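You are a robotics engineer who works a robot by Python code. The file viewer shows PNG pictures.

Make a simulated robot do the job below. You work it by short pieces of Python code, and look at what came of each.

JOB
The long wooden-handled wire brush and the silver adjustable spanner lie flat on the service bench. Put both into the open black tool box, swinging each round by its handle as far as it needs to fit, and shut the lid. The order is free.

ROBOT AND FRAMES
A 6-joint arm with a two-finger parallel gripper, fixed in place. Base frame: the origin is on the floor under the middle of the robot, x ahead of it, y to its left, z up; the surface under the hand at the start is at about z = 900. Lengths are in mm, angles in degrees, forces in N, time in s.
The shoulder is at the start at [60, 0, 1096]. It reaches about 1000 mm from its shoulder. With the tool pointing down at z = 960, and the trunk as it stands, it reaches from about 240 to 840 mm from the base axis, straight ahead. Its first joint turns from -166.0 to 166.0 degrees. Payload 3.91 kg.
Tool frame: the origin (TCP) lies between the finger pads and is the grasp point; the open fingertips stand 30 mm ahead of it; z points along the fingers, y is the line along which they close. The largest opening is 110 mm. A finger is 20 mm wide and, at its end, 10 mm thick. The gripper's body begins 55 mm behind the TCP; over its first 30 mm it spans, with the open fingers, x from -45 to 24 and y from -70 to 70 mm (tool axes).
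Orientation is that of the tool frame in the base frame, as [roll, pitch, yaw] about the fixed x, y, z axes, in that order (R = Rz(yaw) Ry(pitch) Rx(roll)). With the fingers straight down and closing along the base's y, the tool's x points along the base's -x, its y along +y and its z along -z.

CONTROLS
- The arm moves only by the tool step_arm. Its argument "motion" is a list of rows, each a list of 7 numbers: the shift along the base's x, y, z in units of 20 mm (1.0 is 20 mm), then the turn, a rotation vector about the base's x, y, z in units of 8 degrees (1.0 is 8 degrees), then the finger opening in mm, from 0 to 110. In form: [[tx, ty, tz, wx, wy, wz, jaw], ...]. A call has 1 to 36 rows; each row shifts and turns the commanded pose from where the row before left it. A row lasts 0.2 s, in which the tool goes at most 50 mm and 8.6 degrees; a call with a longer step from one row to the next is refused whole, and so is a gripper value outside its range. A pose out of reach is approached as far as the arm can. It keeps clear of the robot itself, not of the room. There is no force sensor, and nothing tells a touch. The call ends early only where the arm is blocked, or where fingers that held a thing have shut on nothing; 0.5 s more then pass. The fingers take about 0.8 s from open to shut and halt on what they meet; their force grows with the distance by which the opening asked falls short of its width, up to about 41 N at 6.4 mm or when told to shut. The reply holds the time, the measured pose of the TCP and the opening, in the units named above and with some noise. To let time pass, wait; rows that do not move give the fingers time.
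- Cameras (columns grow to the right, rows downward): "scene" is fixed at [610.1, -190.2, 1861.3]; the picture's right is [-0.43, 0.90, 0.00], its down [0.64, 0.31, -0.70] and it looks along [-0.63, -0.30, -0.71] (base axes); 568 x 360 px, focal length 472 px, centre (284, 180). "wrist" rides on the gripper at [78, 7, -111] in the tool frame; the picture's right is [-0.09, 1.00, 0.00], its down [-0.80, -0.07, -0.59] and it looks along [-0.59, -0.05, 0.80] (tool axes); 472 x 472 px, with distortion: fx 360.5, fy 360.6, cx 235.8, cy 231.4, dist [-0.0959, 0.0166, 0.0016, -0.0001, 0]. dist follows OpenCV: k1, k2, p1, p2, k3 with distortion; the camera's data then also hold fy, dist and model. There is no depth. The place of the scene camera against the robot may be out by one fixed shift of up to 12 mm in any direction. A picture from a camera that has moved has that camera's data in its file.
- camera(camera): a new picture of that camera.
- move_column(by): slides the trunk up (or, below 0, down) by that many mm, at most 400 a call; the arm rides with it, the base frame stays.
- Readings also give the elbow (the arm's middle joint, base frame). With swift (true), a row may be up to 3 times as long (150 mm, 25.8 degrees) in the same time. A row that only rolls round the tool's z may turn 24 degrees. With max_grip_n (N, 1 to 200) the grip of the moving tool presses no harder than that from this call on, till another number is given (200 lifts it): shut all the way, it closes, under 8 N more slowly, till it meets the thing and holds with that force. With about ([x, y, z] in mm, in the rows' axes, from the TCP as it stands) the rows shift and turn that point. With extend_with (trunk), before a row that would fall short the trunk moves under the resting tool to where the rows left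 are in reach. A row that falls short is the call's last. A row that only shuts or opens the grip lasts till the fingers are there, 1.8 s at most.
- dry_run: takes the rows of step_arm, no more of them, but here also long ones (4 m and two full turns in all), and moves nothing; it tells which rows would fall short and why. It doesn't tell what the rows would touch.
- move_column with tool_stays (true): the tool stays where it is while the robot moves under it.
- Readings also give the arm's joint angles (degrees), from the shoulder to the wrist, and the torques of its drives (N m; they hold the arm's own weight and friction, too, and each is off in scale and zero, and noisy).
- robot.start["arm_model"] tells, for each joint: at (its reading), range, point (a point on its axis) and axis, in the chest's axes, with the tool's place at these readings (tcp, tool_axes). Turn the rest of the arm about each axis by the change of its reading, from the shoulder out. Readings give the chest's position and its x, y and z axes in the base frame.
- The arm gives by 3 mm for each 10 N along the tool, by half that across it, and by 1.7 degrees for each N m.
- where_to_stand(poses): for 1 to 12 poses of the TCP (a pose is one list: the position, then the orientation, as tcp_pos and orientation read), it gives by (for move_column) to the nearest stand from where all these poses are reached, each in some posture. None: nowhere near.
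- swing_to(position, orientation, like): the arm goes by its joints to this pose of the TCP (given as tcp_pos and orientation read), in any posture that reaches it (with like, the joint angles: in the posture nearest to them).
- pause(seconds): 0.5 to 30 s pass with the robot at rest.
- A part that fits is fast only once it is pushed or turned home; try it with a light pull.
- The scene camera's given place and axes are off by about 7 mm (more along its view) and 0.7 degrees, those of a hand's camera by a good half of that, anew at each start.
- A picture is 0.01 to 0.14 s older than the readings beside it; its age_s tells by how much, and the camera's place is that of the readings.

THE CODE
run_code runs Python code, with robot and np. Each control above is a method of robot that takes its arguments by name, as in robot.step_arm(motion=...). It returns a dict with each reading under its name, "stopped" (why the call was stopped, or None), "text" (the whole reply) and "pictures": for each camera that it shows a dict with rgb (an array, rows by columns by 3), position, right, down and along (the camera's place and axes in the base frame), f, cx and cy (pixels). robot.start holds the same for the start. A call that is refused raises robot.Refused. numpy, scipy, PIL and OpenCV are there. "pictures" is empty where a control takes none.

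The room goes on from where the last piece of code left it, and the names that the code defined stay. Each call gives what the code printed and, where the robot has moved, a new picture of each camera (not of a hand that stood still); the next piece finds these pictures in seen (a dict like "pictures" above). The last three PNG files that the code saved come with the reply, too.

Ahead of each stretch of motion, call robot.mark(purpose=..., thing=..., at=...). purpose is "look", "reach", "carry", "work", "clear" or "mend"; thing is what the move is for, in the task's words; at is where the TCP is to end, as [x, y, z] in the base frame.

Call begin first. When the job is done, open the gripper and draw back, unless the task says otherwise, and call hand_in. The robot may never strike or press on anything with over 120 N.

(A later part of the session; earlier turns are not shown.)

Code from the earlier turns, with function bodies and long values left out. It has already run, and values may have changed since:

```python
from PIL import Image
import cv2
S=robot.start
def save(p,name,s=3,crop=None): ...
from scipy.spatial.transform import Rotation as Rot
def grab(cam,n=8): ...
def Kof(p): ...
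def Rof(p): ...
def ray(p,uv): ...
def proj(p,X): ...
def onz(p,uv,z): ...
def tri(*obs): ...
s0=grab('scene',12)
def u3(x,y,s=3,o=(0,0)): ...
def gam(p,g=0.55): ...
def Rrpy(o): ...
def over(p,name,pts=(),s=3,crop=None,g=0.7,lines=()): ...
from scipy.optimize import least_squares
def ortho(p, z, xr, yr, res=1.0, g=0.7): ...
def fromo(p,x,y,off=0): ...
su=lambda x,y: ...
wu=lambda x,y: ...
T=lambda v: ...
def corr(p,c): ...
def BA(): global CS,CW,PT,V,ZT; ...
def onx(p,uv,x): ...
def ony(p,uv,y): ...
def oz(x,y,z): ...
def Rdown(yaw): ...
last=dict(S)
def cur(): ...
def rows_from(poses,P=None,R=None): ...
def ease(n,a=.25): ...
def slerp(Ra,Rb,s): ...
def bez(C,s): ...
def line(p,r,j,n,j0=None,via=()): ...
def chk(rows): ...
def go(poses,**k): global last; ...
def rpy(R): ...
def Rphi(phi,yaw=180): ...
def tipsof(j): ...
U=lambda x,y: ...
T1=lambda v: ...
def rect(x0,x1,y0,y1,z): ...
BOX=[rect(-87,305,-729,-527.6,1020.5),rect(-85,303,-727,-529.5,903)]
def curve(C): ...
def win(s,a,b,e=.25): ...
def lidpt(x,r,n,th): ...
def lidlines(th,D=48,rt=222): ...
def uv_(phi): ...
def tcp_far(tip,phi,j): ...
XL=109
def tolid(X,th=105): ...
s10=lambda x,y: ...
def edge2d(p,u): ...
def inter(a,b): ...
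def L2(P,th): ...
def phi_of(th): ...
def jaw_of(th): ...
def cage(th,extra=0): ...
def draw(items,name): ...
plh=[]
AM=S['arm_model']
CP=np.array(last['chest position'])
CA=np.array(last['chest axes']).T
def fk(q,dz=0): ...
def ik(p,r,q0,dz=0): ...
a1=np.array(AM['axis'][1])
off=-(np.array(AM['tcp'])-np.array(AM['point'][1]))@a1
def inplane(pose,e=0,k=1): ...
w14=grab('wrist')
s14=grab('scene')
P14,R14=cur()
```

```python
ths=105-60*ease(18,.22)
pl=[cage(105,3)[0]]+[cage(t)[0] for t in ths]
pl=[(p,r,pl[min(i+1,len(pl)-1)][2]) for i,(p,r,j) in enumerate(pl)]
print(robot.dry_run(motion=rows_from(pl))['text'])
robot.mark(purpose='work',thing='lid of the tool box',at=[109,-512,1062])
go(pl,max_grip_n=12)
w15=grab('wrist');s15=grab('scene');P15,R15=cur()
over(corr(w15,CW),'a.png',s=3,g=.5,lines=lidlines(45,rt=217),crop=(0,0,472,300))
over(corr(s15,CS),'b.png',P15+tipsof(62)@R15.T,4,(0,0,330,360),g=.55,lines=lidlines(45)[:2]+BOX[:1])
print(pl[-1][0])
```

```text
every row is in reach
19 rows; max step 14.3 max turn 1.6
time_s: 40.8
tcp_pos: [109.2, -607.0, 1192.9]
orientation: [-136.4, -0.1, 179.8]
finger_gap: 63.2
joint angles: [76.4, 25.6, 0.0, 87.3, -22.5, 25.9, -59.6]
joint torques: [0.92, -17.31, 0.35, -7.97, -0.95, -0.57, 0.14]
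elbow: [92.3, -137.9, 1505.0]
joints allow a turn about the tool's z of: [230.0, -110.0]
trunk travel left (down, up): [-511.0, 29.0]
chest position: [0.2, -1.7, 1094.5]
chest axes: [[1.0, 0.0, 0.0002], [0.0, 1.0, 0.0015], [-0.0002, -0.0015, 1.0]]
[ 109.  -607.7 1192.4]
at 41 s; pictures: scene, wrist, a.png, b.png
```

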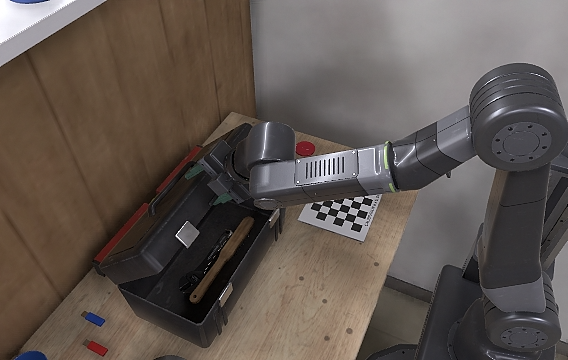

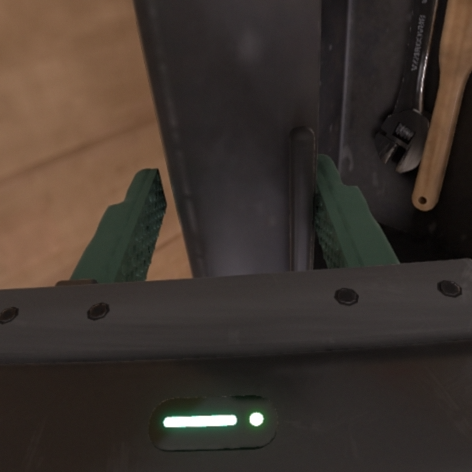

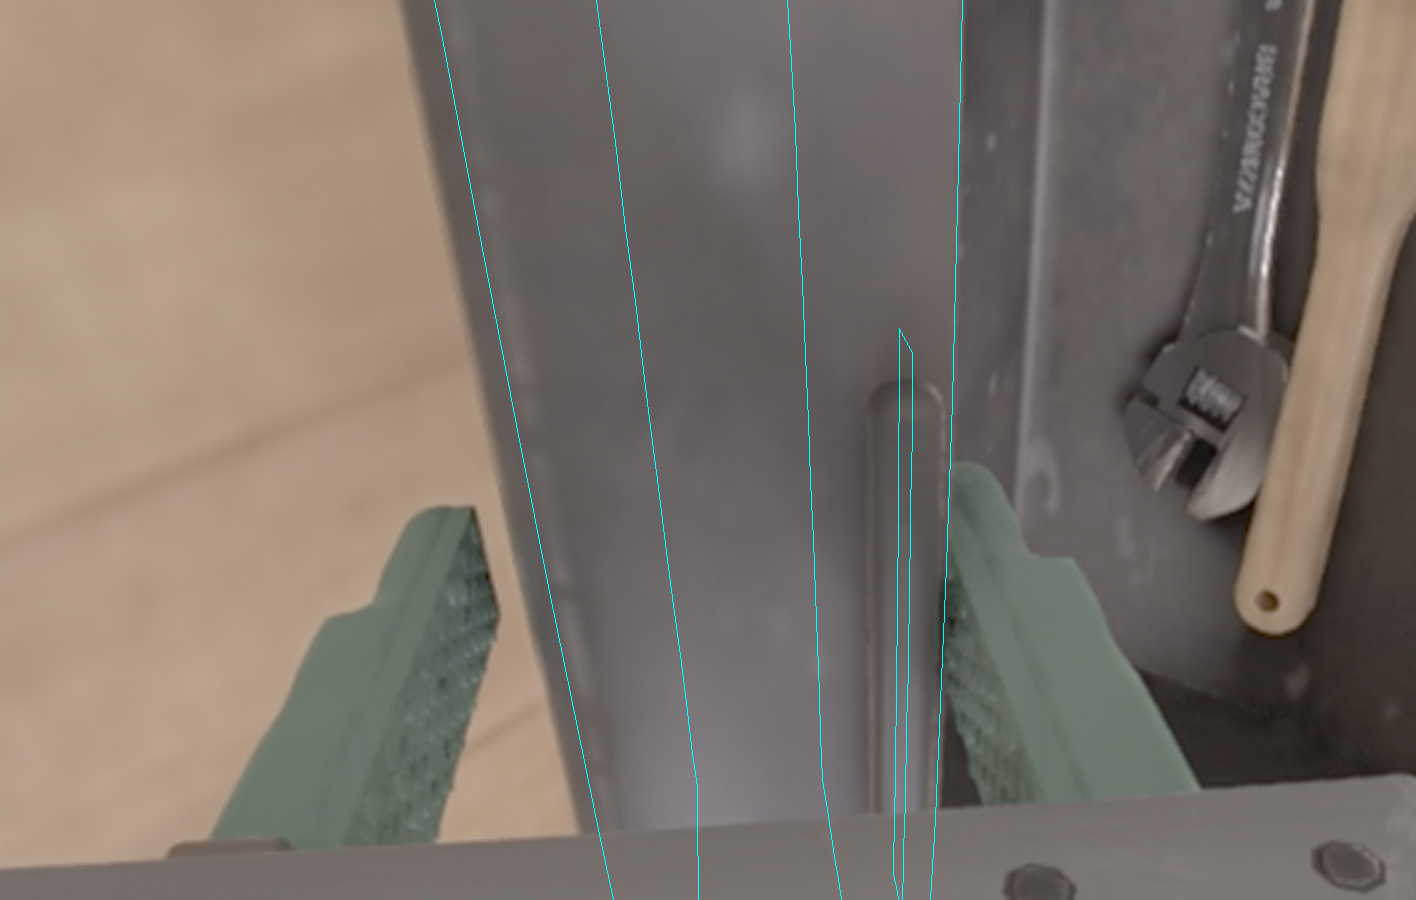

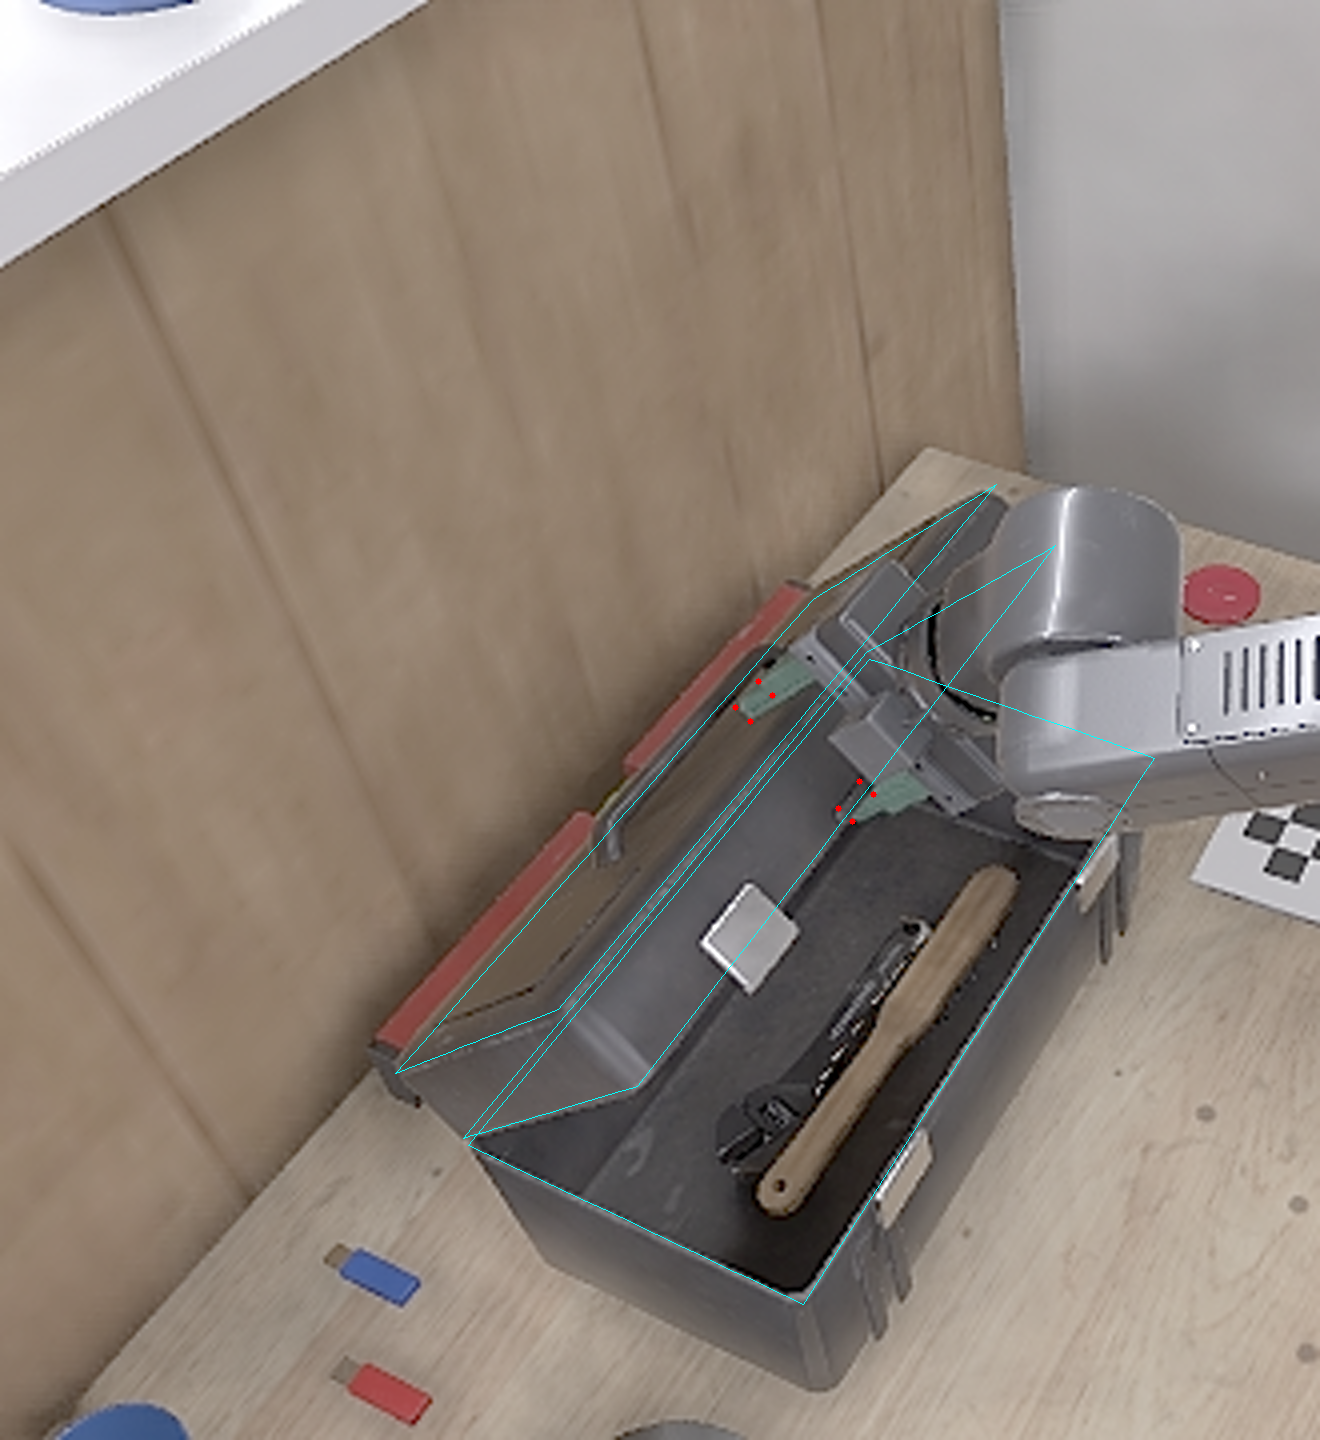

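```python
last=robot.move_column(by=-280,tool_stays=True);print(last['text'])
w16=grab('wrist');s16=grab('scene');P16,R16=cur()
over(corr(w16,CW),'a.png',s=3,g=.5,lines=lidlines(45,rt=217)[:1],crop=(0,0,472,300))
def tcp_near(tip,phi,j): u,v=uv_(phi);return np.array(tip)+j/2*v+30*u
def neartip(pose): p,r,j=pose;return (p+r@[0,j/2,30])[1:]
print('tip now',neartip((P16,R16,last['finger_gap'])))
for t in (45,35,25,18,12,8):print(t,neartip(cage(t)[0]),L2([(206,0),(217,1)],t).ravel())
print(robot.dry_run(motion=rows_from([cage(t)[0] for t in np.linspace(43,8,12)]+[(np.r_[XL,tcp_near(t,28,90)],Rphi(28),90) for t in[(-530,1031),(-515,1018),(-480,1025),(-440,1045)]]))['text'])
```

```text
time_s: 45.4
tcp_pos: [109.1, -606.1, 1193.7]
orientation: [-136.4, -0.1, 179.8]
finger_gap: 63.2
joint angles: [75.9, 22.2, 0.0, 44.6, -10.5, 70.7, -76.2]
joint torques: [0.52, -15.74, 0.37, -8.58, -0.93, -0.85, 0.22]
elbow: [86.4, -114.4, 1235.1]
trunk travel left (down, up): [-231.0, 309.0]
chest position: [0.3, 0.2, 815.8]
chest axes: [[1.0, 0.0, 0.0003], [0.0, 1.0, 0.0013], [-0.0003, -0.0013, 1.0]]
tip now [-603.9 1150.2]
45 [-605.8 1149.3] [-589.8 1166.4 -582.8 1174.8]
35 [-582.6 1123.7] [-566.8 1138.9 -558.3 1146. ]
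25 [-564.5 1093.4] [-548.8 1107.8 -539.3 1113.3]
18 [-555.3 1070.3] [-539.6 1084.4 -529.4 1088.7]
12 [-549.9 1049.7] [-534.  1063.5 -523.4 1066.8]
8 [-547.5 1035.6] [-531.5 1049.4 -520.8 1051.9]
every row is in reach
at 45 s; pictures: scene, wrist, a.png
```

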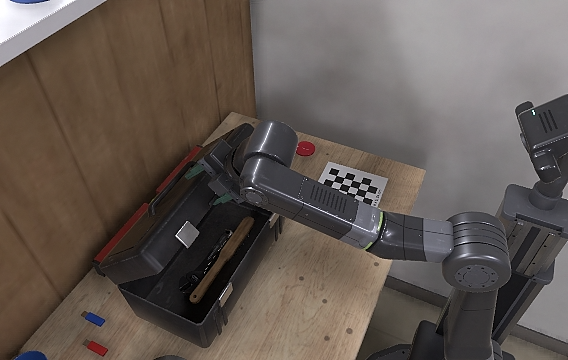

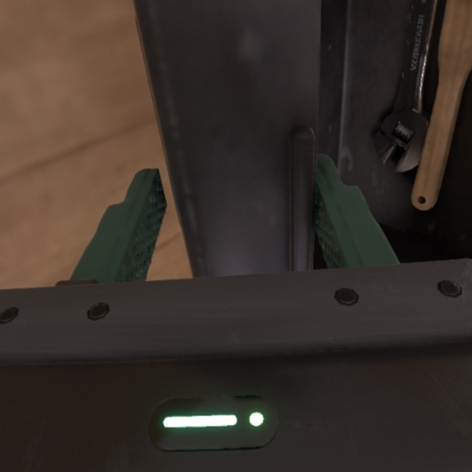

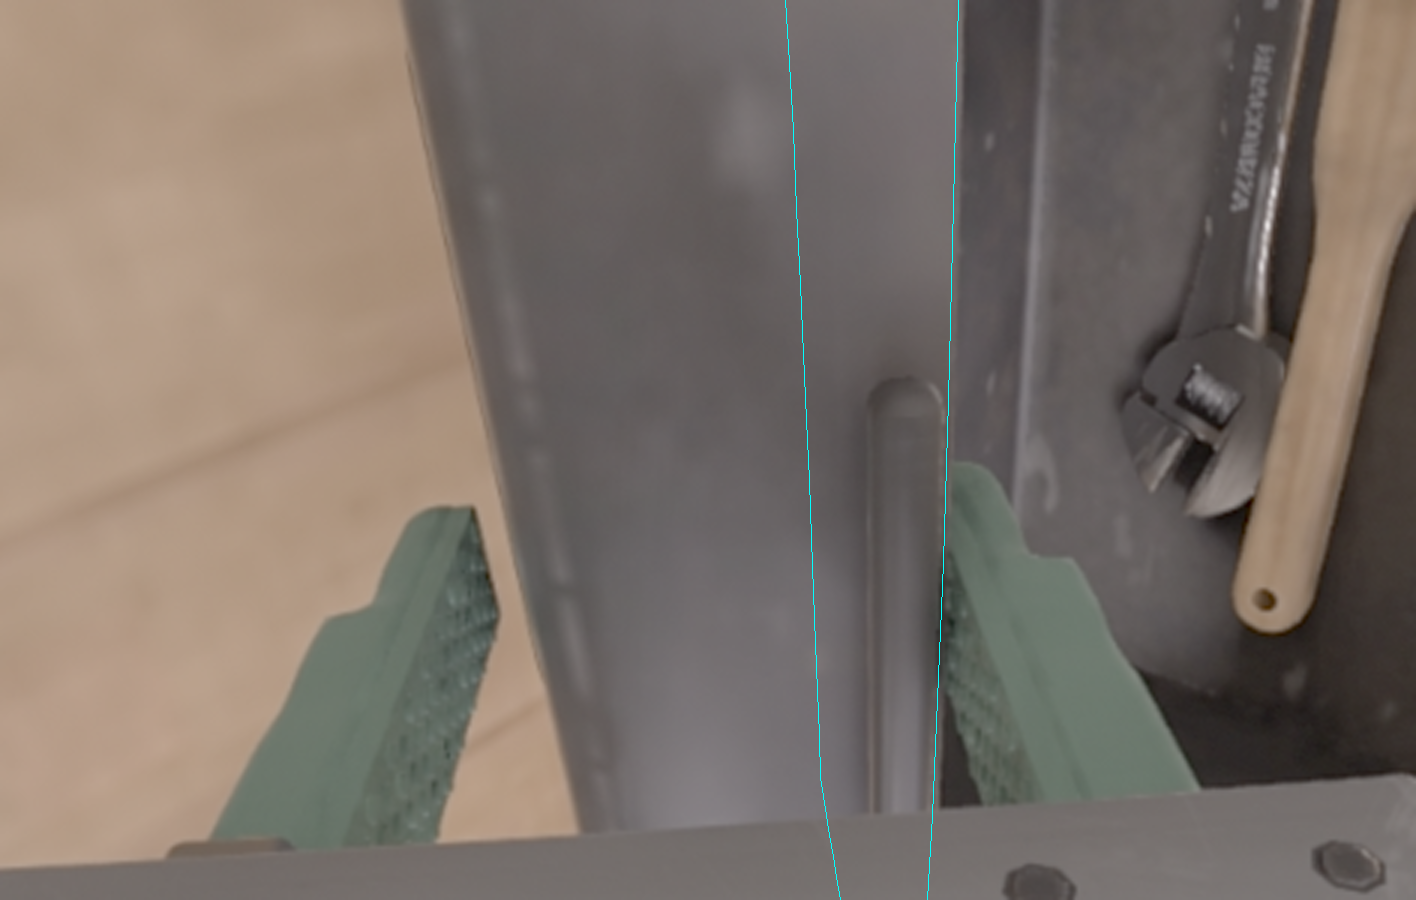

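```python
pl=[]
for t in 45-37*ease(12,.25):
    tip=neartip(cage(t)[0]);phi=phi_of(t)-np.interp(t,[8,40],[3,0]);u,v=uv_(phi)
    tip=tip+u*np.interp(t,[8,25,45],[7,3,2]);j=np.interp(t,[20,45],[92,63])
    pl.append((np.r_[XL,tcp_near(tip,phi,j)],Rphi(phi),j))
pl=[(p,r,pl[min(i+1,len(pl)-1)][2]) for i,(p,r,j) in enumerate(pl)]
d=robot.dry_run(motion=rows_from(pl))['text'];print(d,neartip(pl[-1]),phi);assert 'every row' in d
go(pl)
w17=grab('wrist');s17=grab('scene');P17,R17=cur()
print('tip now',neartip((P17,R17,last['finger_gap'])))
over(corr(w17,CW),'a.png',P17+tipsof(last['finger_gap'])@R17.T,s=3,g=.5,lines=lidlines(8,rt=217)[:1]+BOX[:1],crop=(0,0,472,300))
over(corr(s17,CS),'b.png',P17+tipsof(last['finger_gap'])@R17.T,5,(80,110,330,360),g=.55,lines=lidlines(8)[:1]+BOX[:1])
```

```text
every row is in reach [-541.3 1039. ] 28.3
12 rows; max step 14.1 max turn 1.9
time_s: 48.1
tcp_pos: [108.1, -538.4, 1092.7]
orientation: [-118.4, 0.1, -179.8]
finger_gap: 92.0
joint angles: [73.8, 6.7, 0.0, 90.8, -34.0, 25.7, -50.9]
joint torques: [0.86, -10.66, 0.47, -9.34, -1.1, -0.79, 0.15]
elbow: [61.4, 1.8, 1251.1]
joints allow a turn about the tool's z of: [220.0, -120.0]
trunk travel left (down, up): [-231.0, 309.0]
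chest position: [0.3, 0.3, 815.8]
chest axes: [[1.0, 0.0, 0.0003], [0.0, 1.0, 0.0011], [-0.0003, -0.0011, 1.0]]
tip now [-542.9 1038. ]
at 48 s; pictures: scene, wrist, a.png, b.png
```

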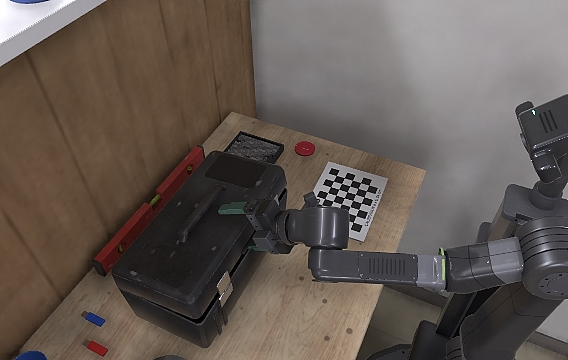

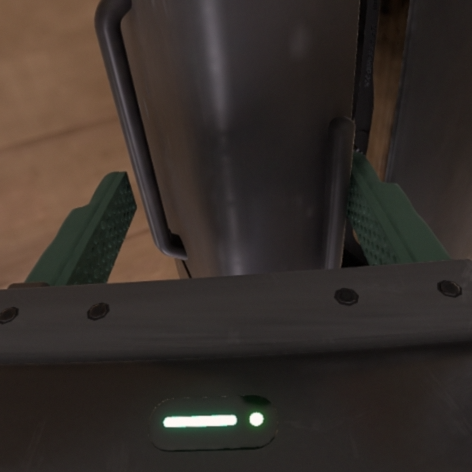

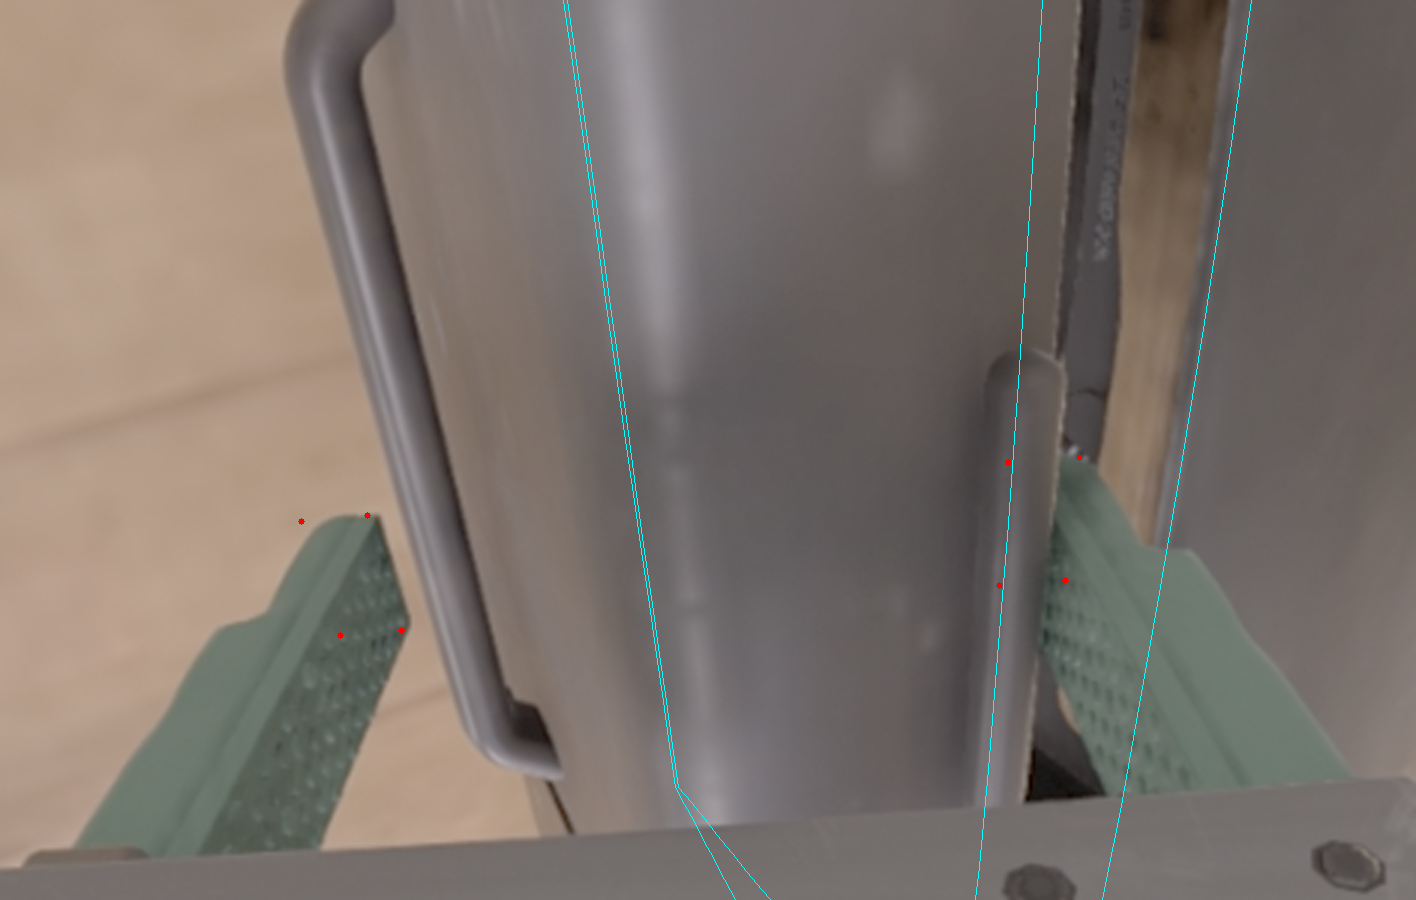

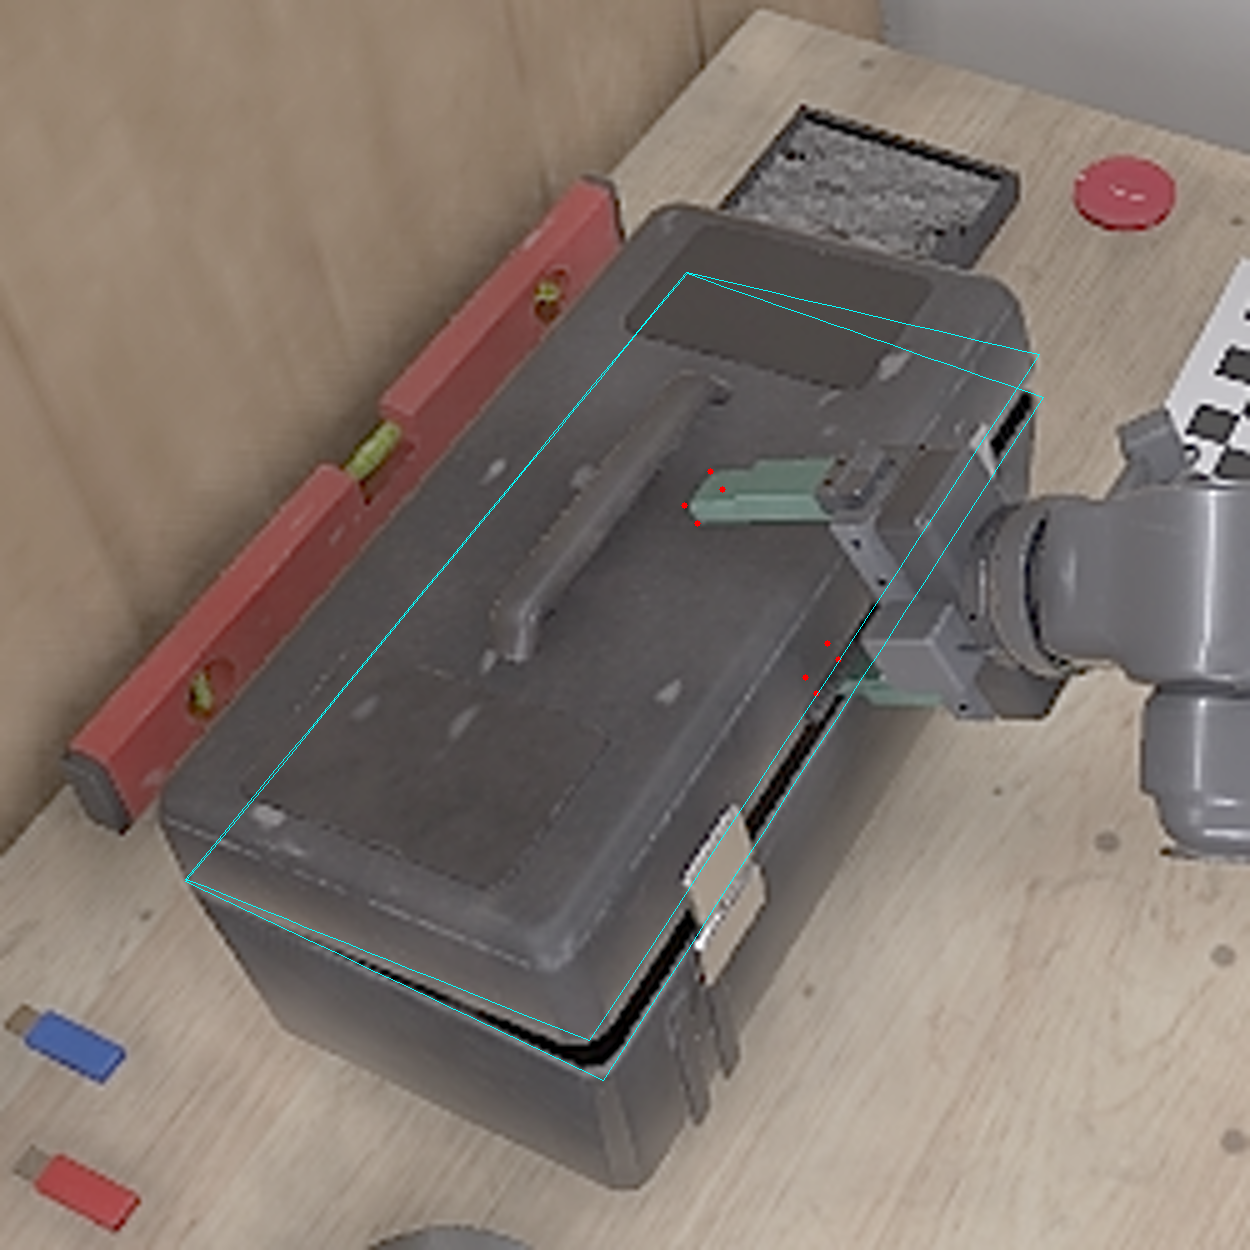

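```python
tp=[(-540.5,1036.5),(-536.5,1034),(-532,1032),(-528,1029.5),(-525,1026),(-523,1022),(-521.5,1018.5),(-519,1015.5),(-515,1014)]
pl=[(np.r_[XL,tcp_near(t,28.3,92)],Rphi(28.3),92) for t in tp]
d=robot.dry_run(motion=rows_from(pl))['text'];print(d);assert 'every row' in d
go(pl)
w18=grab('wrist');s18=grab('scene');P18,R18=cur()
print('tip now',neartip((P18,R18,last['finger_gap'])))
over(corr(w18,CW),'a.png',s=3,g=.5,crop=(0,0,472,300))
over(corr(s18,CS),'b.png',s=5,crop=(80,110,330,360),g=.55)
```

```text
every row is in reach
9 rows; max step 4.9 max turn 0.2
time_s: 50.5
tcp_pos: [109.0, -511.0, 1068.6]
orientation: [-118.0, 0.0, 179.9]
finger_gap: 91.8
joint angles: [73.1, 3.8, 0.0, 99.0, -43.7, 22.0, -40.3]
joint torques: [1.23, -7.16, 0.46, -8.12, -0.77, -0.33, 0.04]
elbow: [53.9, 19.5, 1247.5]
joints allow a turn about the tool's z of: [210.0, -130.0]
trunk travel left (down, up): [-231.0, 309.0]
chest position: [0.3, 0.6, 815.8]
chest axes: [[1.0, 0.0, 0.0004], [0.0, 1.0, 0.0008], [-0.0004, -0.0008, 1.0]]
tip now [-515.9 1014. ]
at 50 s; pictures: scene, wrist, a.png, b.png
```

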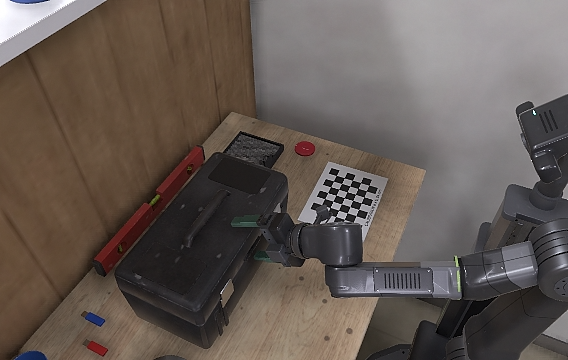

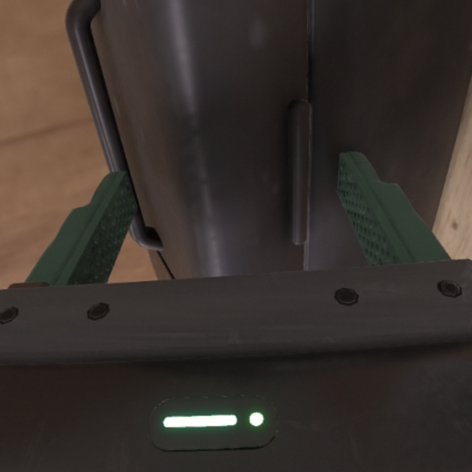

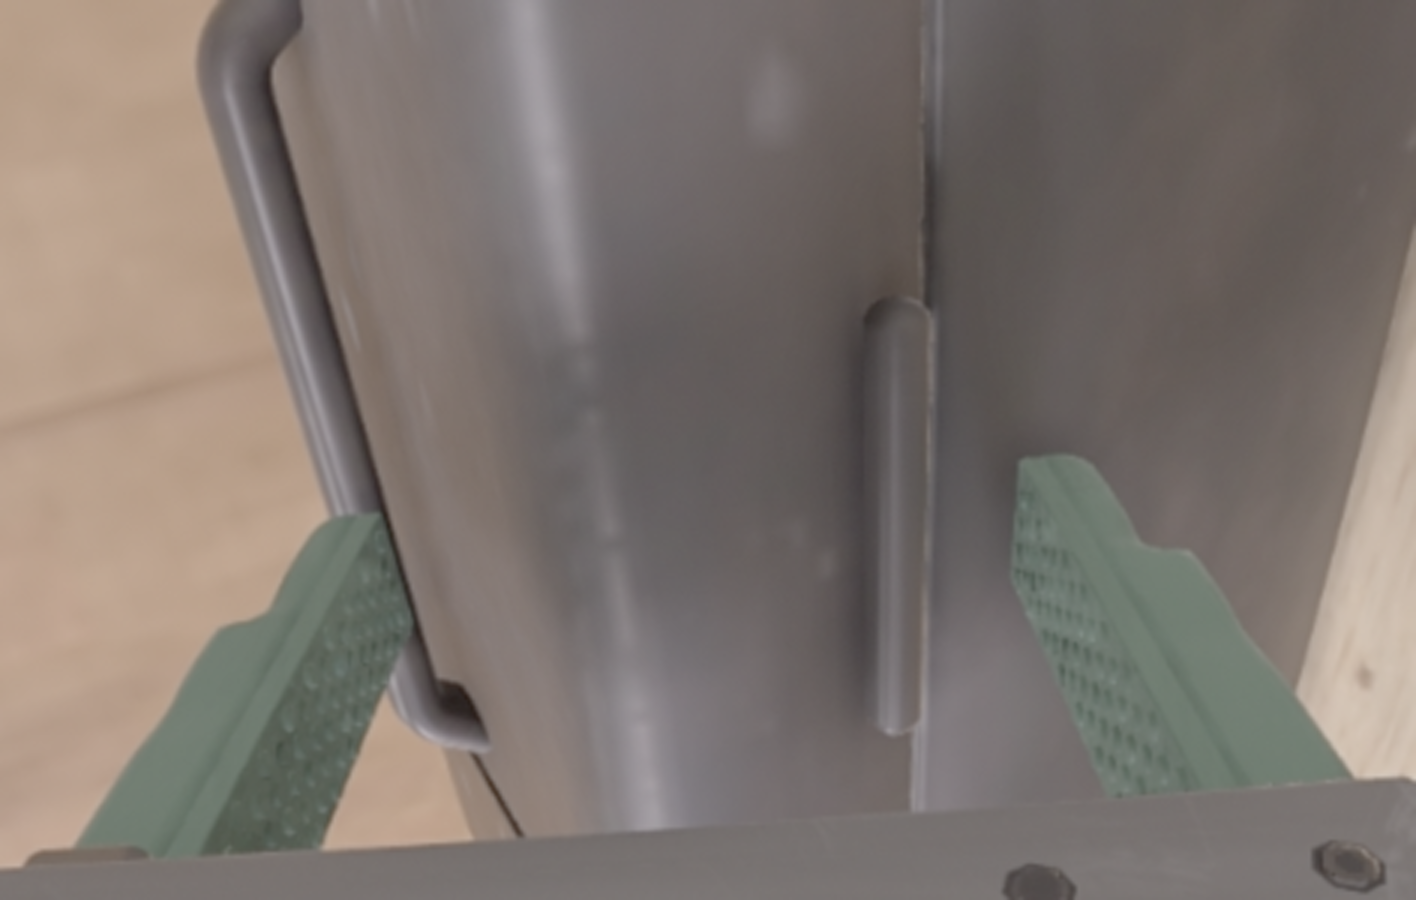

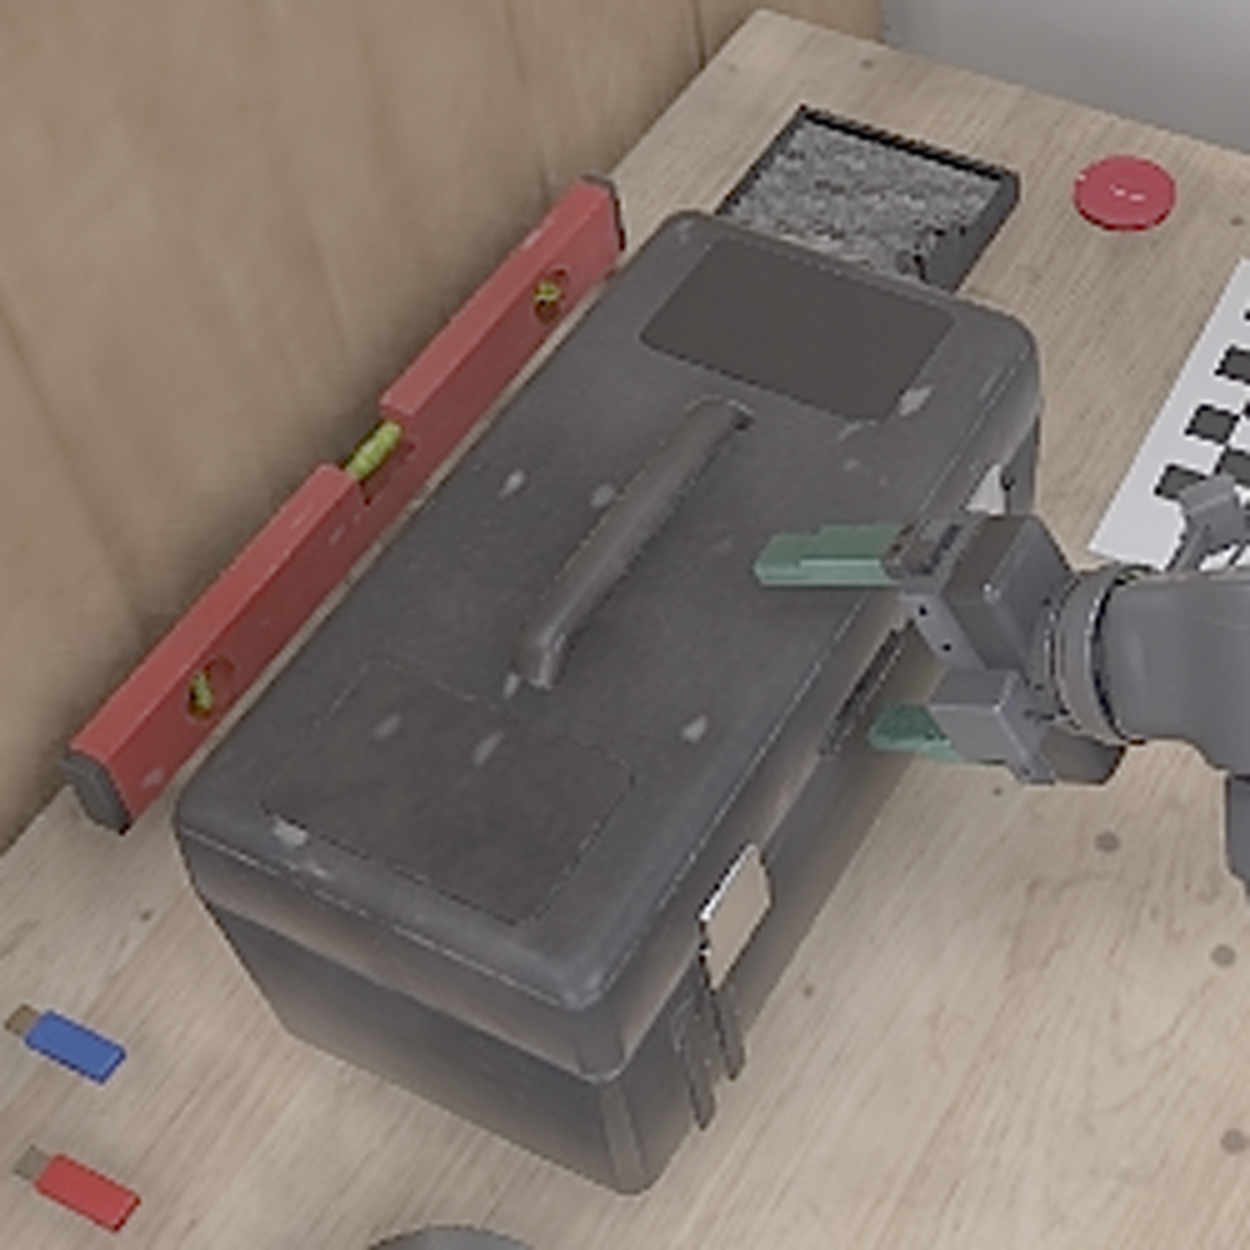

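```python
w=corr(w18,CW)
for u_ in [(922,50),(930,50),(940,50),(913,780),(926,780)]: print(u_,ony(w,U(*u_),-526.5))
print('rim before',[ony(corr(w17,CW),U(*u_),-526.5) for u_ in [(1222,50),(1243,50)]])
over(w,'a.png',s=10,g=.5,crop=(270,0,350,130))
over(corr(s18,CS),'b.png',s=12,crop=(150,260,260,355),g=.5)
```

```text
(922, 50) [  47.1 -526.5 1022. ]
(930, 50) [  47.2 -526.5 1020.7]
(940, 50) [  47.3 -526.5 1019.2]
(913, 780) [ 163.2 -526.5 1021.1]
(926, 780) [ 164.6 -526.5 1018.1]
rim before [array([  46.3, -526.5, 1025.6]), array([  46.6, -526.5, 1022.1])]
at 50 s; pictures: a.png, b.png
```

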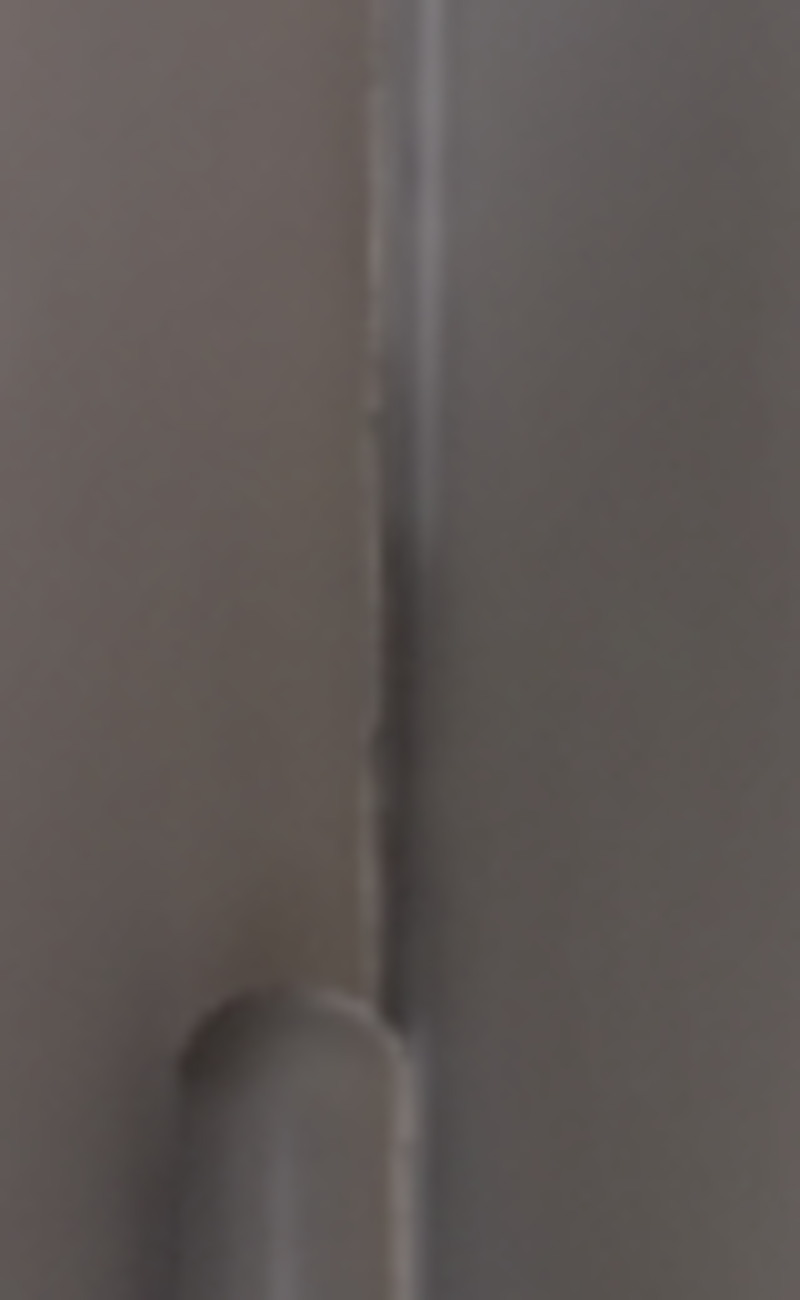

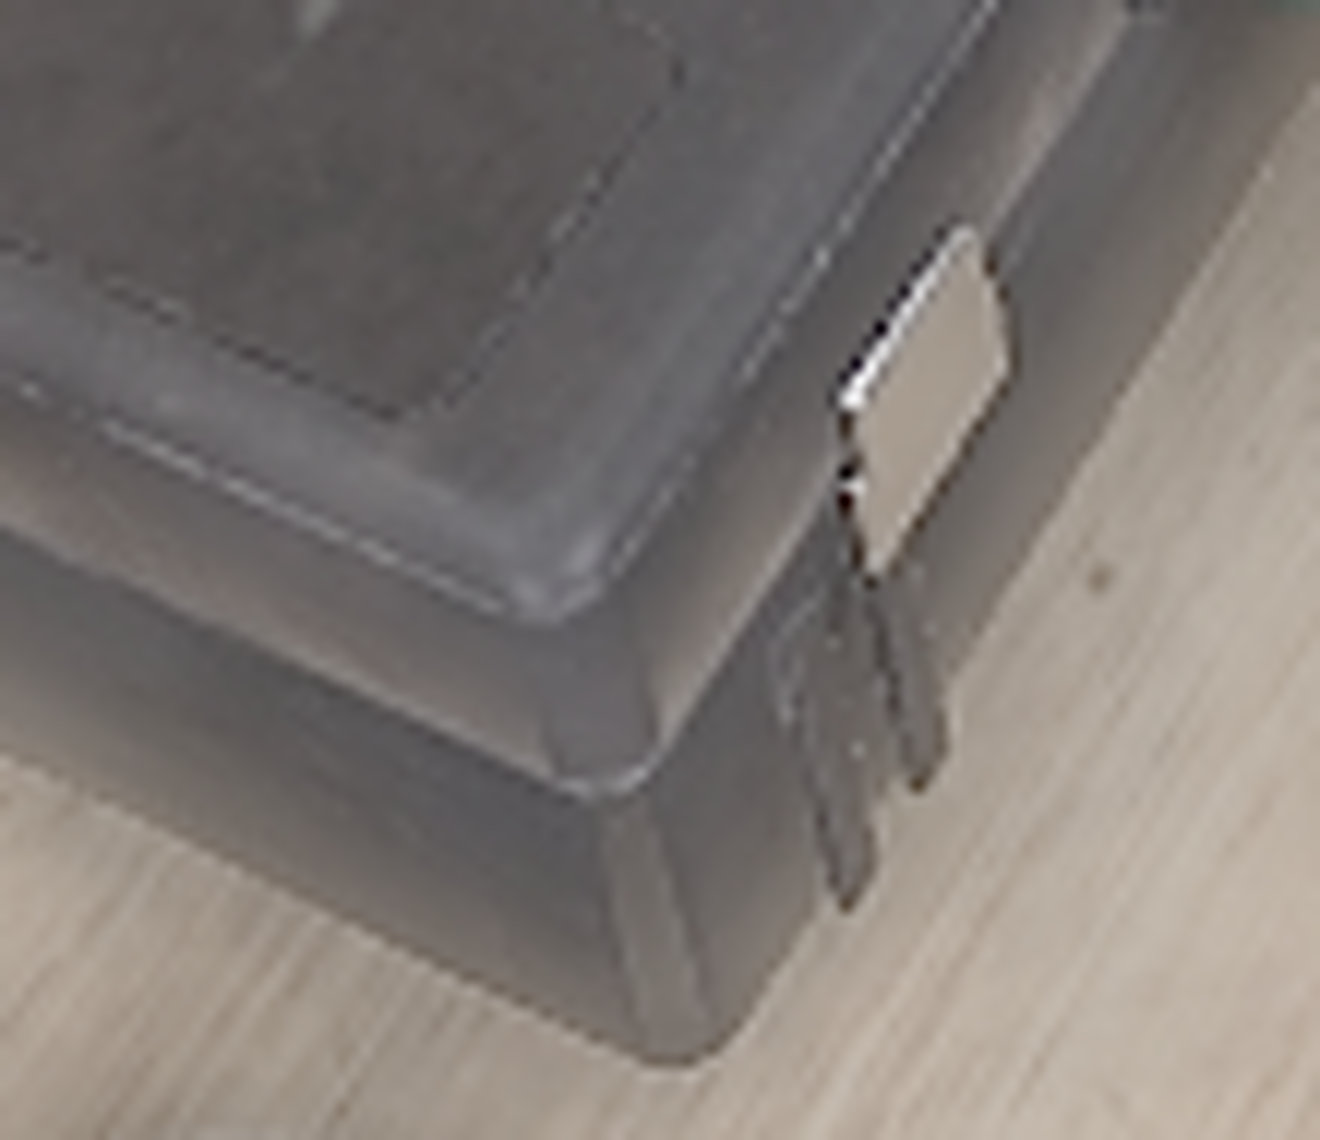

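```python
P,R=cur();Pe=np.array([109,-425,1175.])
c=curve([P,P+[0,45,8],Pe+[0,-10,-50],Pe])
pl=[(c(s),slerp(R,Rphi(45),win(s,.1,1)),92+18*win(s,.1,.8)) for s in ease(8,.3)]
d=robot.dry_run(motion=rows_from(pl))['text'];print(d,[neartip(p) for p in pl]);assert 'every row' in d
robot.mark(purpose='clear',thing='lid of the tool box',at=[109,-425,1175])
go(pl)
s19=grab('scene')
Image.fromarray(cv2.resize(np.hstack([gam(s0,.6)[80:,:430],gam(s19,.6)[80:,:430]]),None,fx=2,fy=2,interpolation=cv2.INTER_CUBIC)).save('a.png')
```

```text
every row is in reach [array([-508.6, 1015.6]), array([-490.4, 1022.5]), array([-467.7, 1034.1]), array([-447.5, 1049.7]), array([-430.2, 1068. ]), array([-416.5, 1089.2]), array([-409.1, 1107.8]), array([-407.3, 1114.9])]
8 rows; max step 23.1 max turn 3.7
time_s: 53.0
tcp_pos: [108.8, -424.8, 1174.8]
orientation: [-135.1, 0.2, -179.9]
finger_gap: 107.7
joint angles: [67.2, -3.5, 0.0, 76.5, -17.4, 65.5, -65.9]
joint torques: [0.71, -4.24, 0.39, -8.83, -1.17, -0.57, 0.16]
elbow: [28.6, 70.9, 1244.9]
joints allow a turn about the tool's z of: [230.0, -100.0]
trunk travel left (down, up): [-231.0, 309.0]
chest position: [0.3, 0.7, 815.8]
chest axes: [[1.0, 0.0, 0.0004], [0.0, 1.0, 0.0006], [-0.0004, -0.0006, 1.0]]
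at 53 s; pictures: scene, wrist, a.png
```

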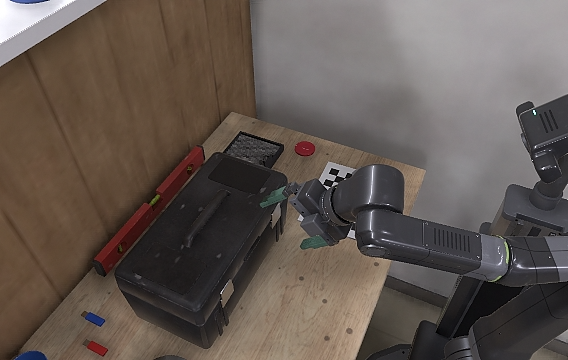

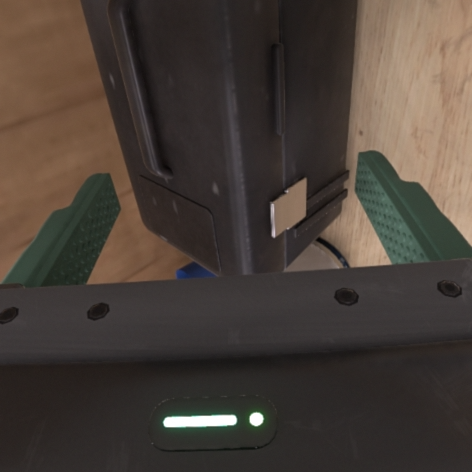

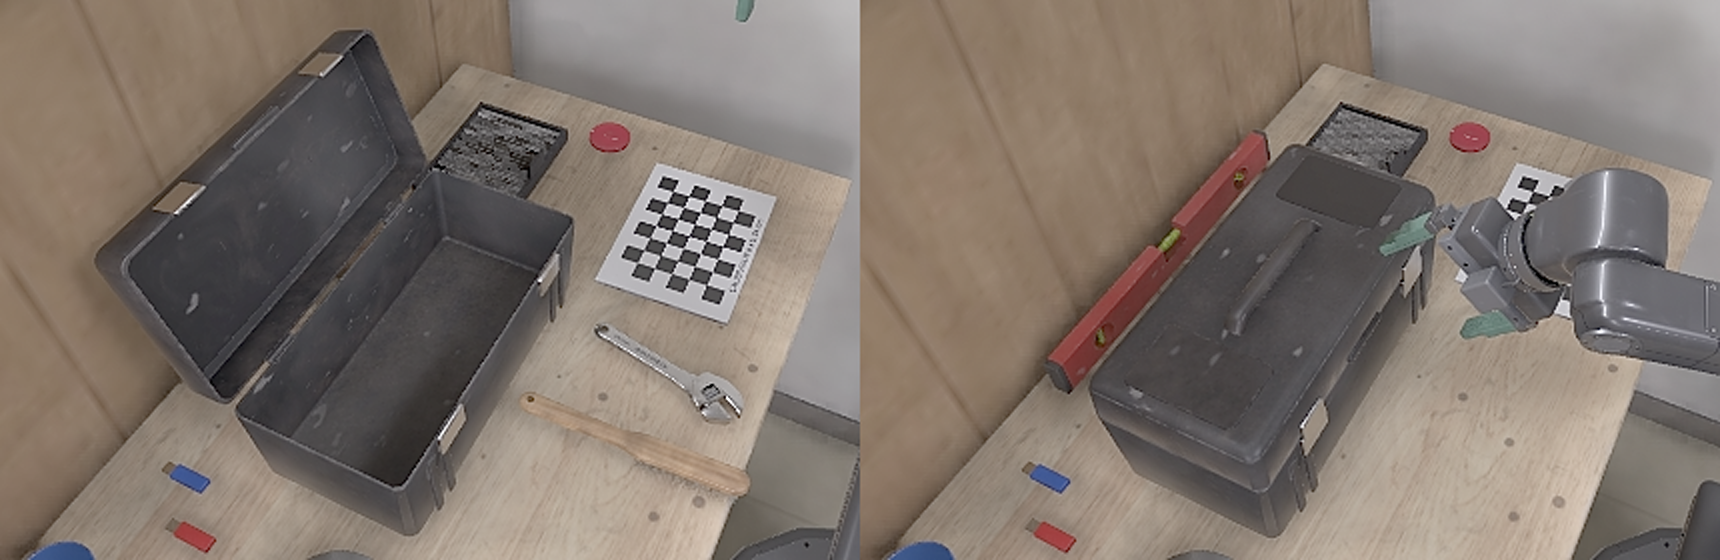

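Request:
hand_in()

```text
Handed in.
```

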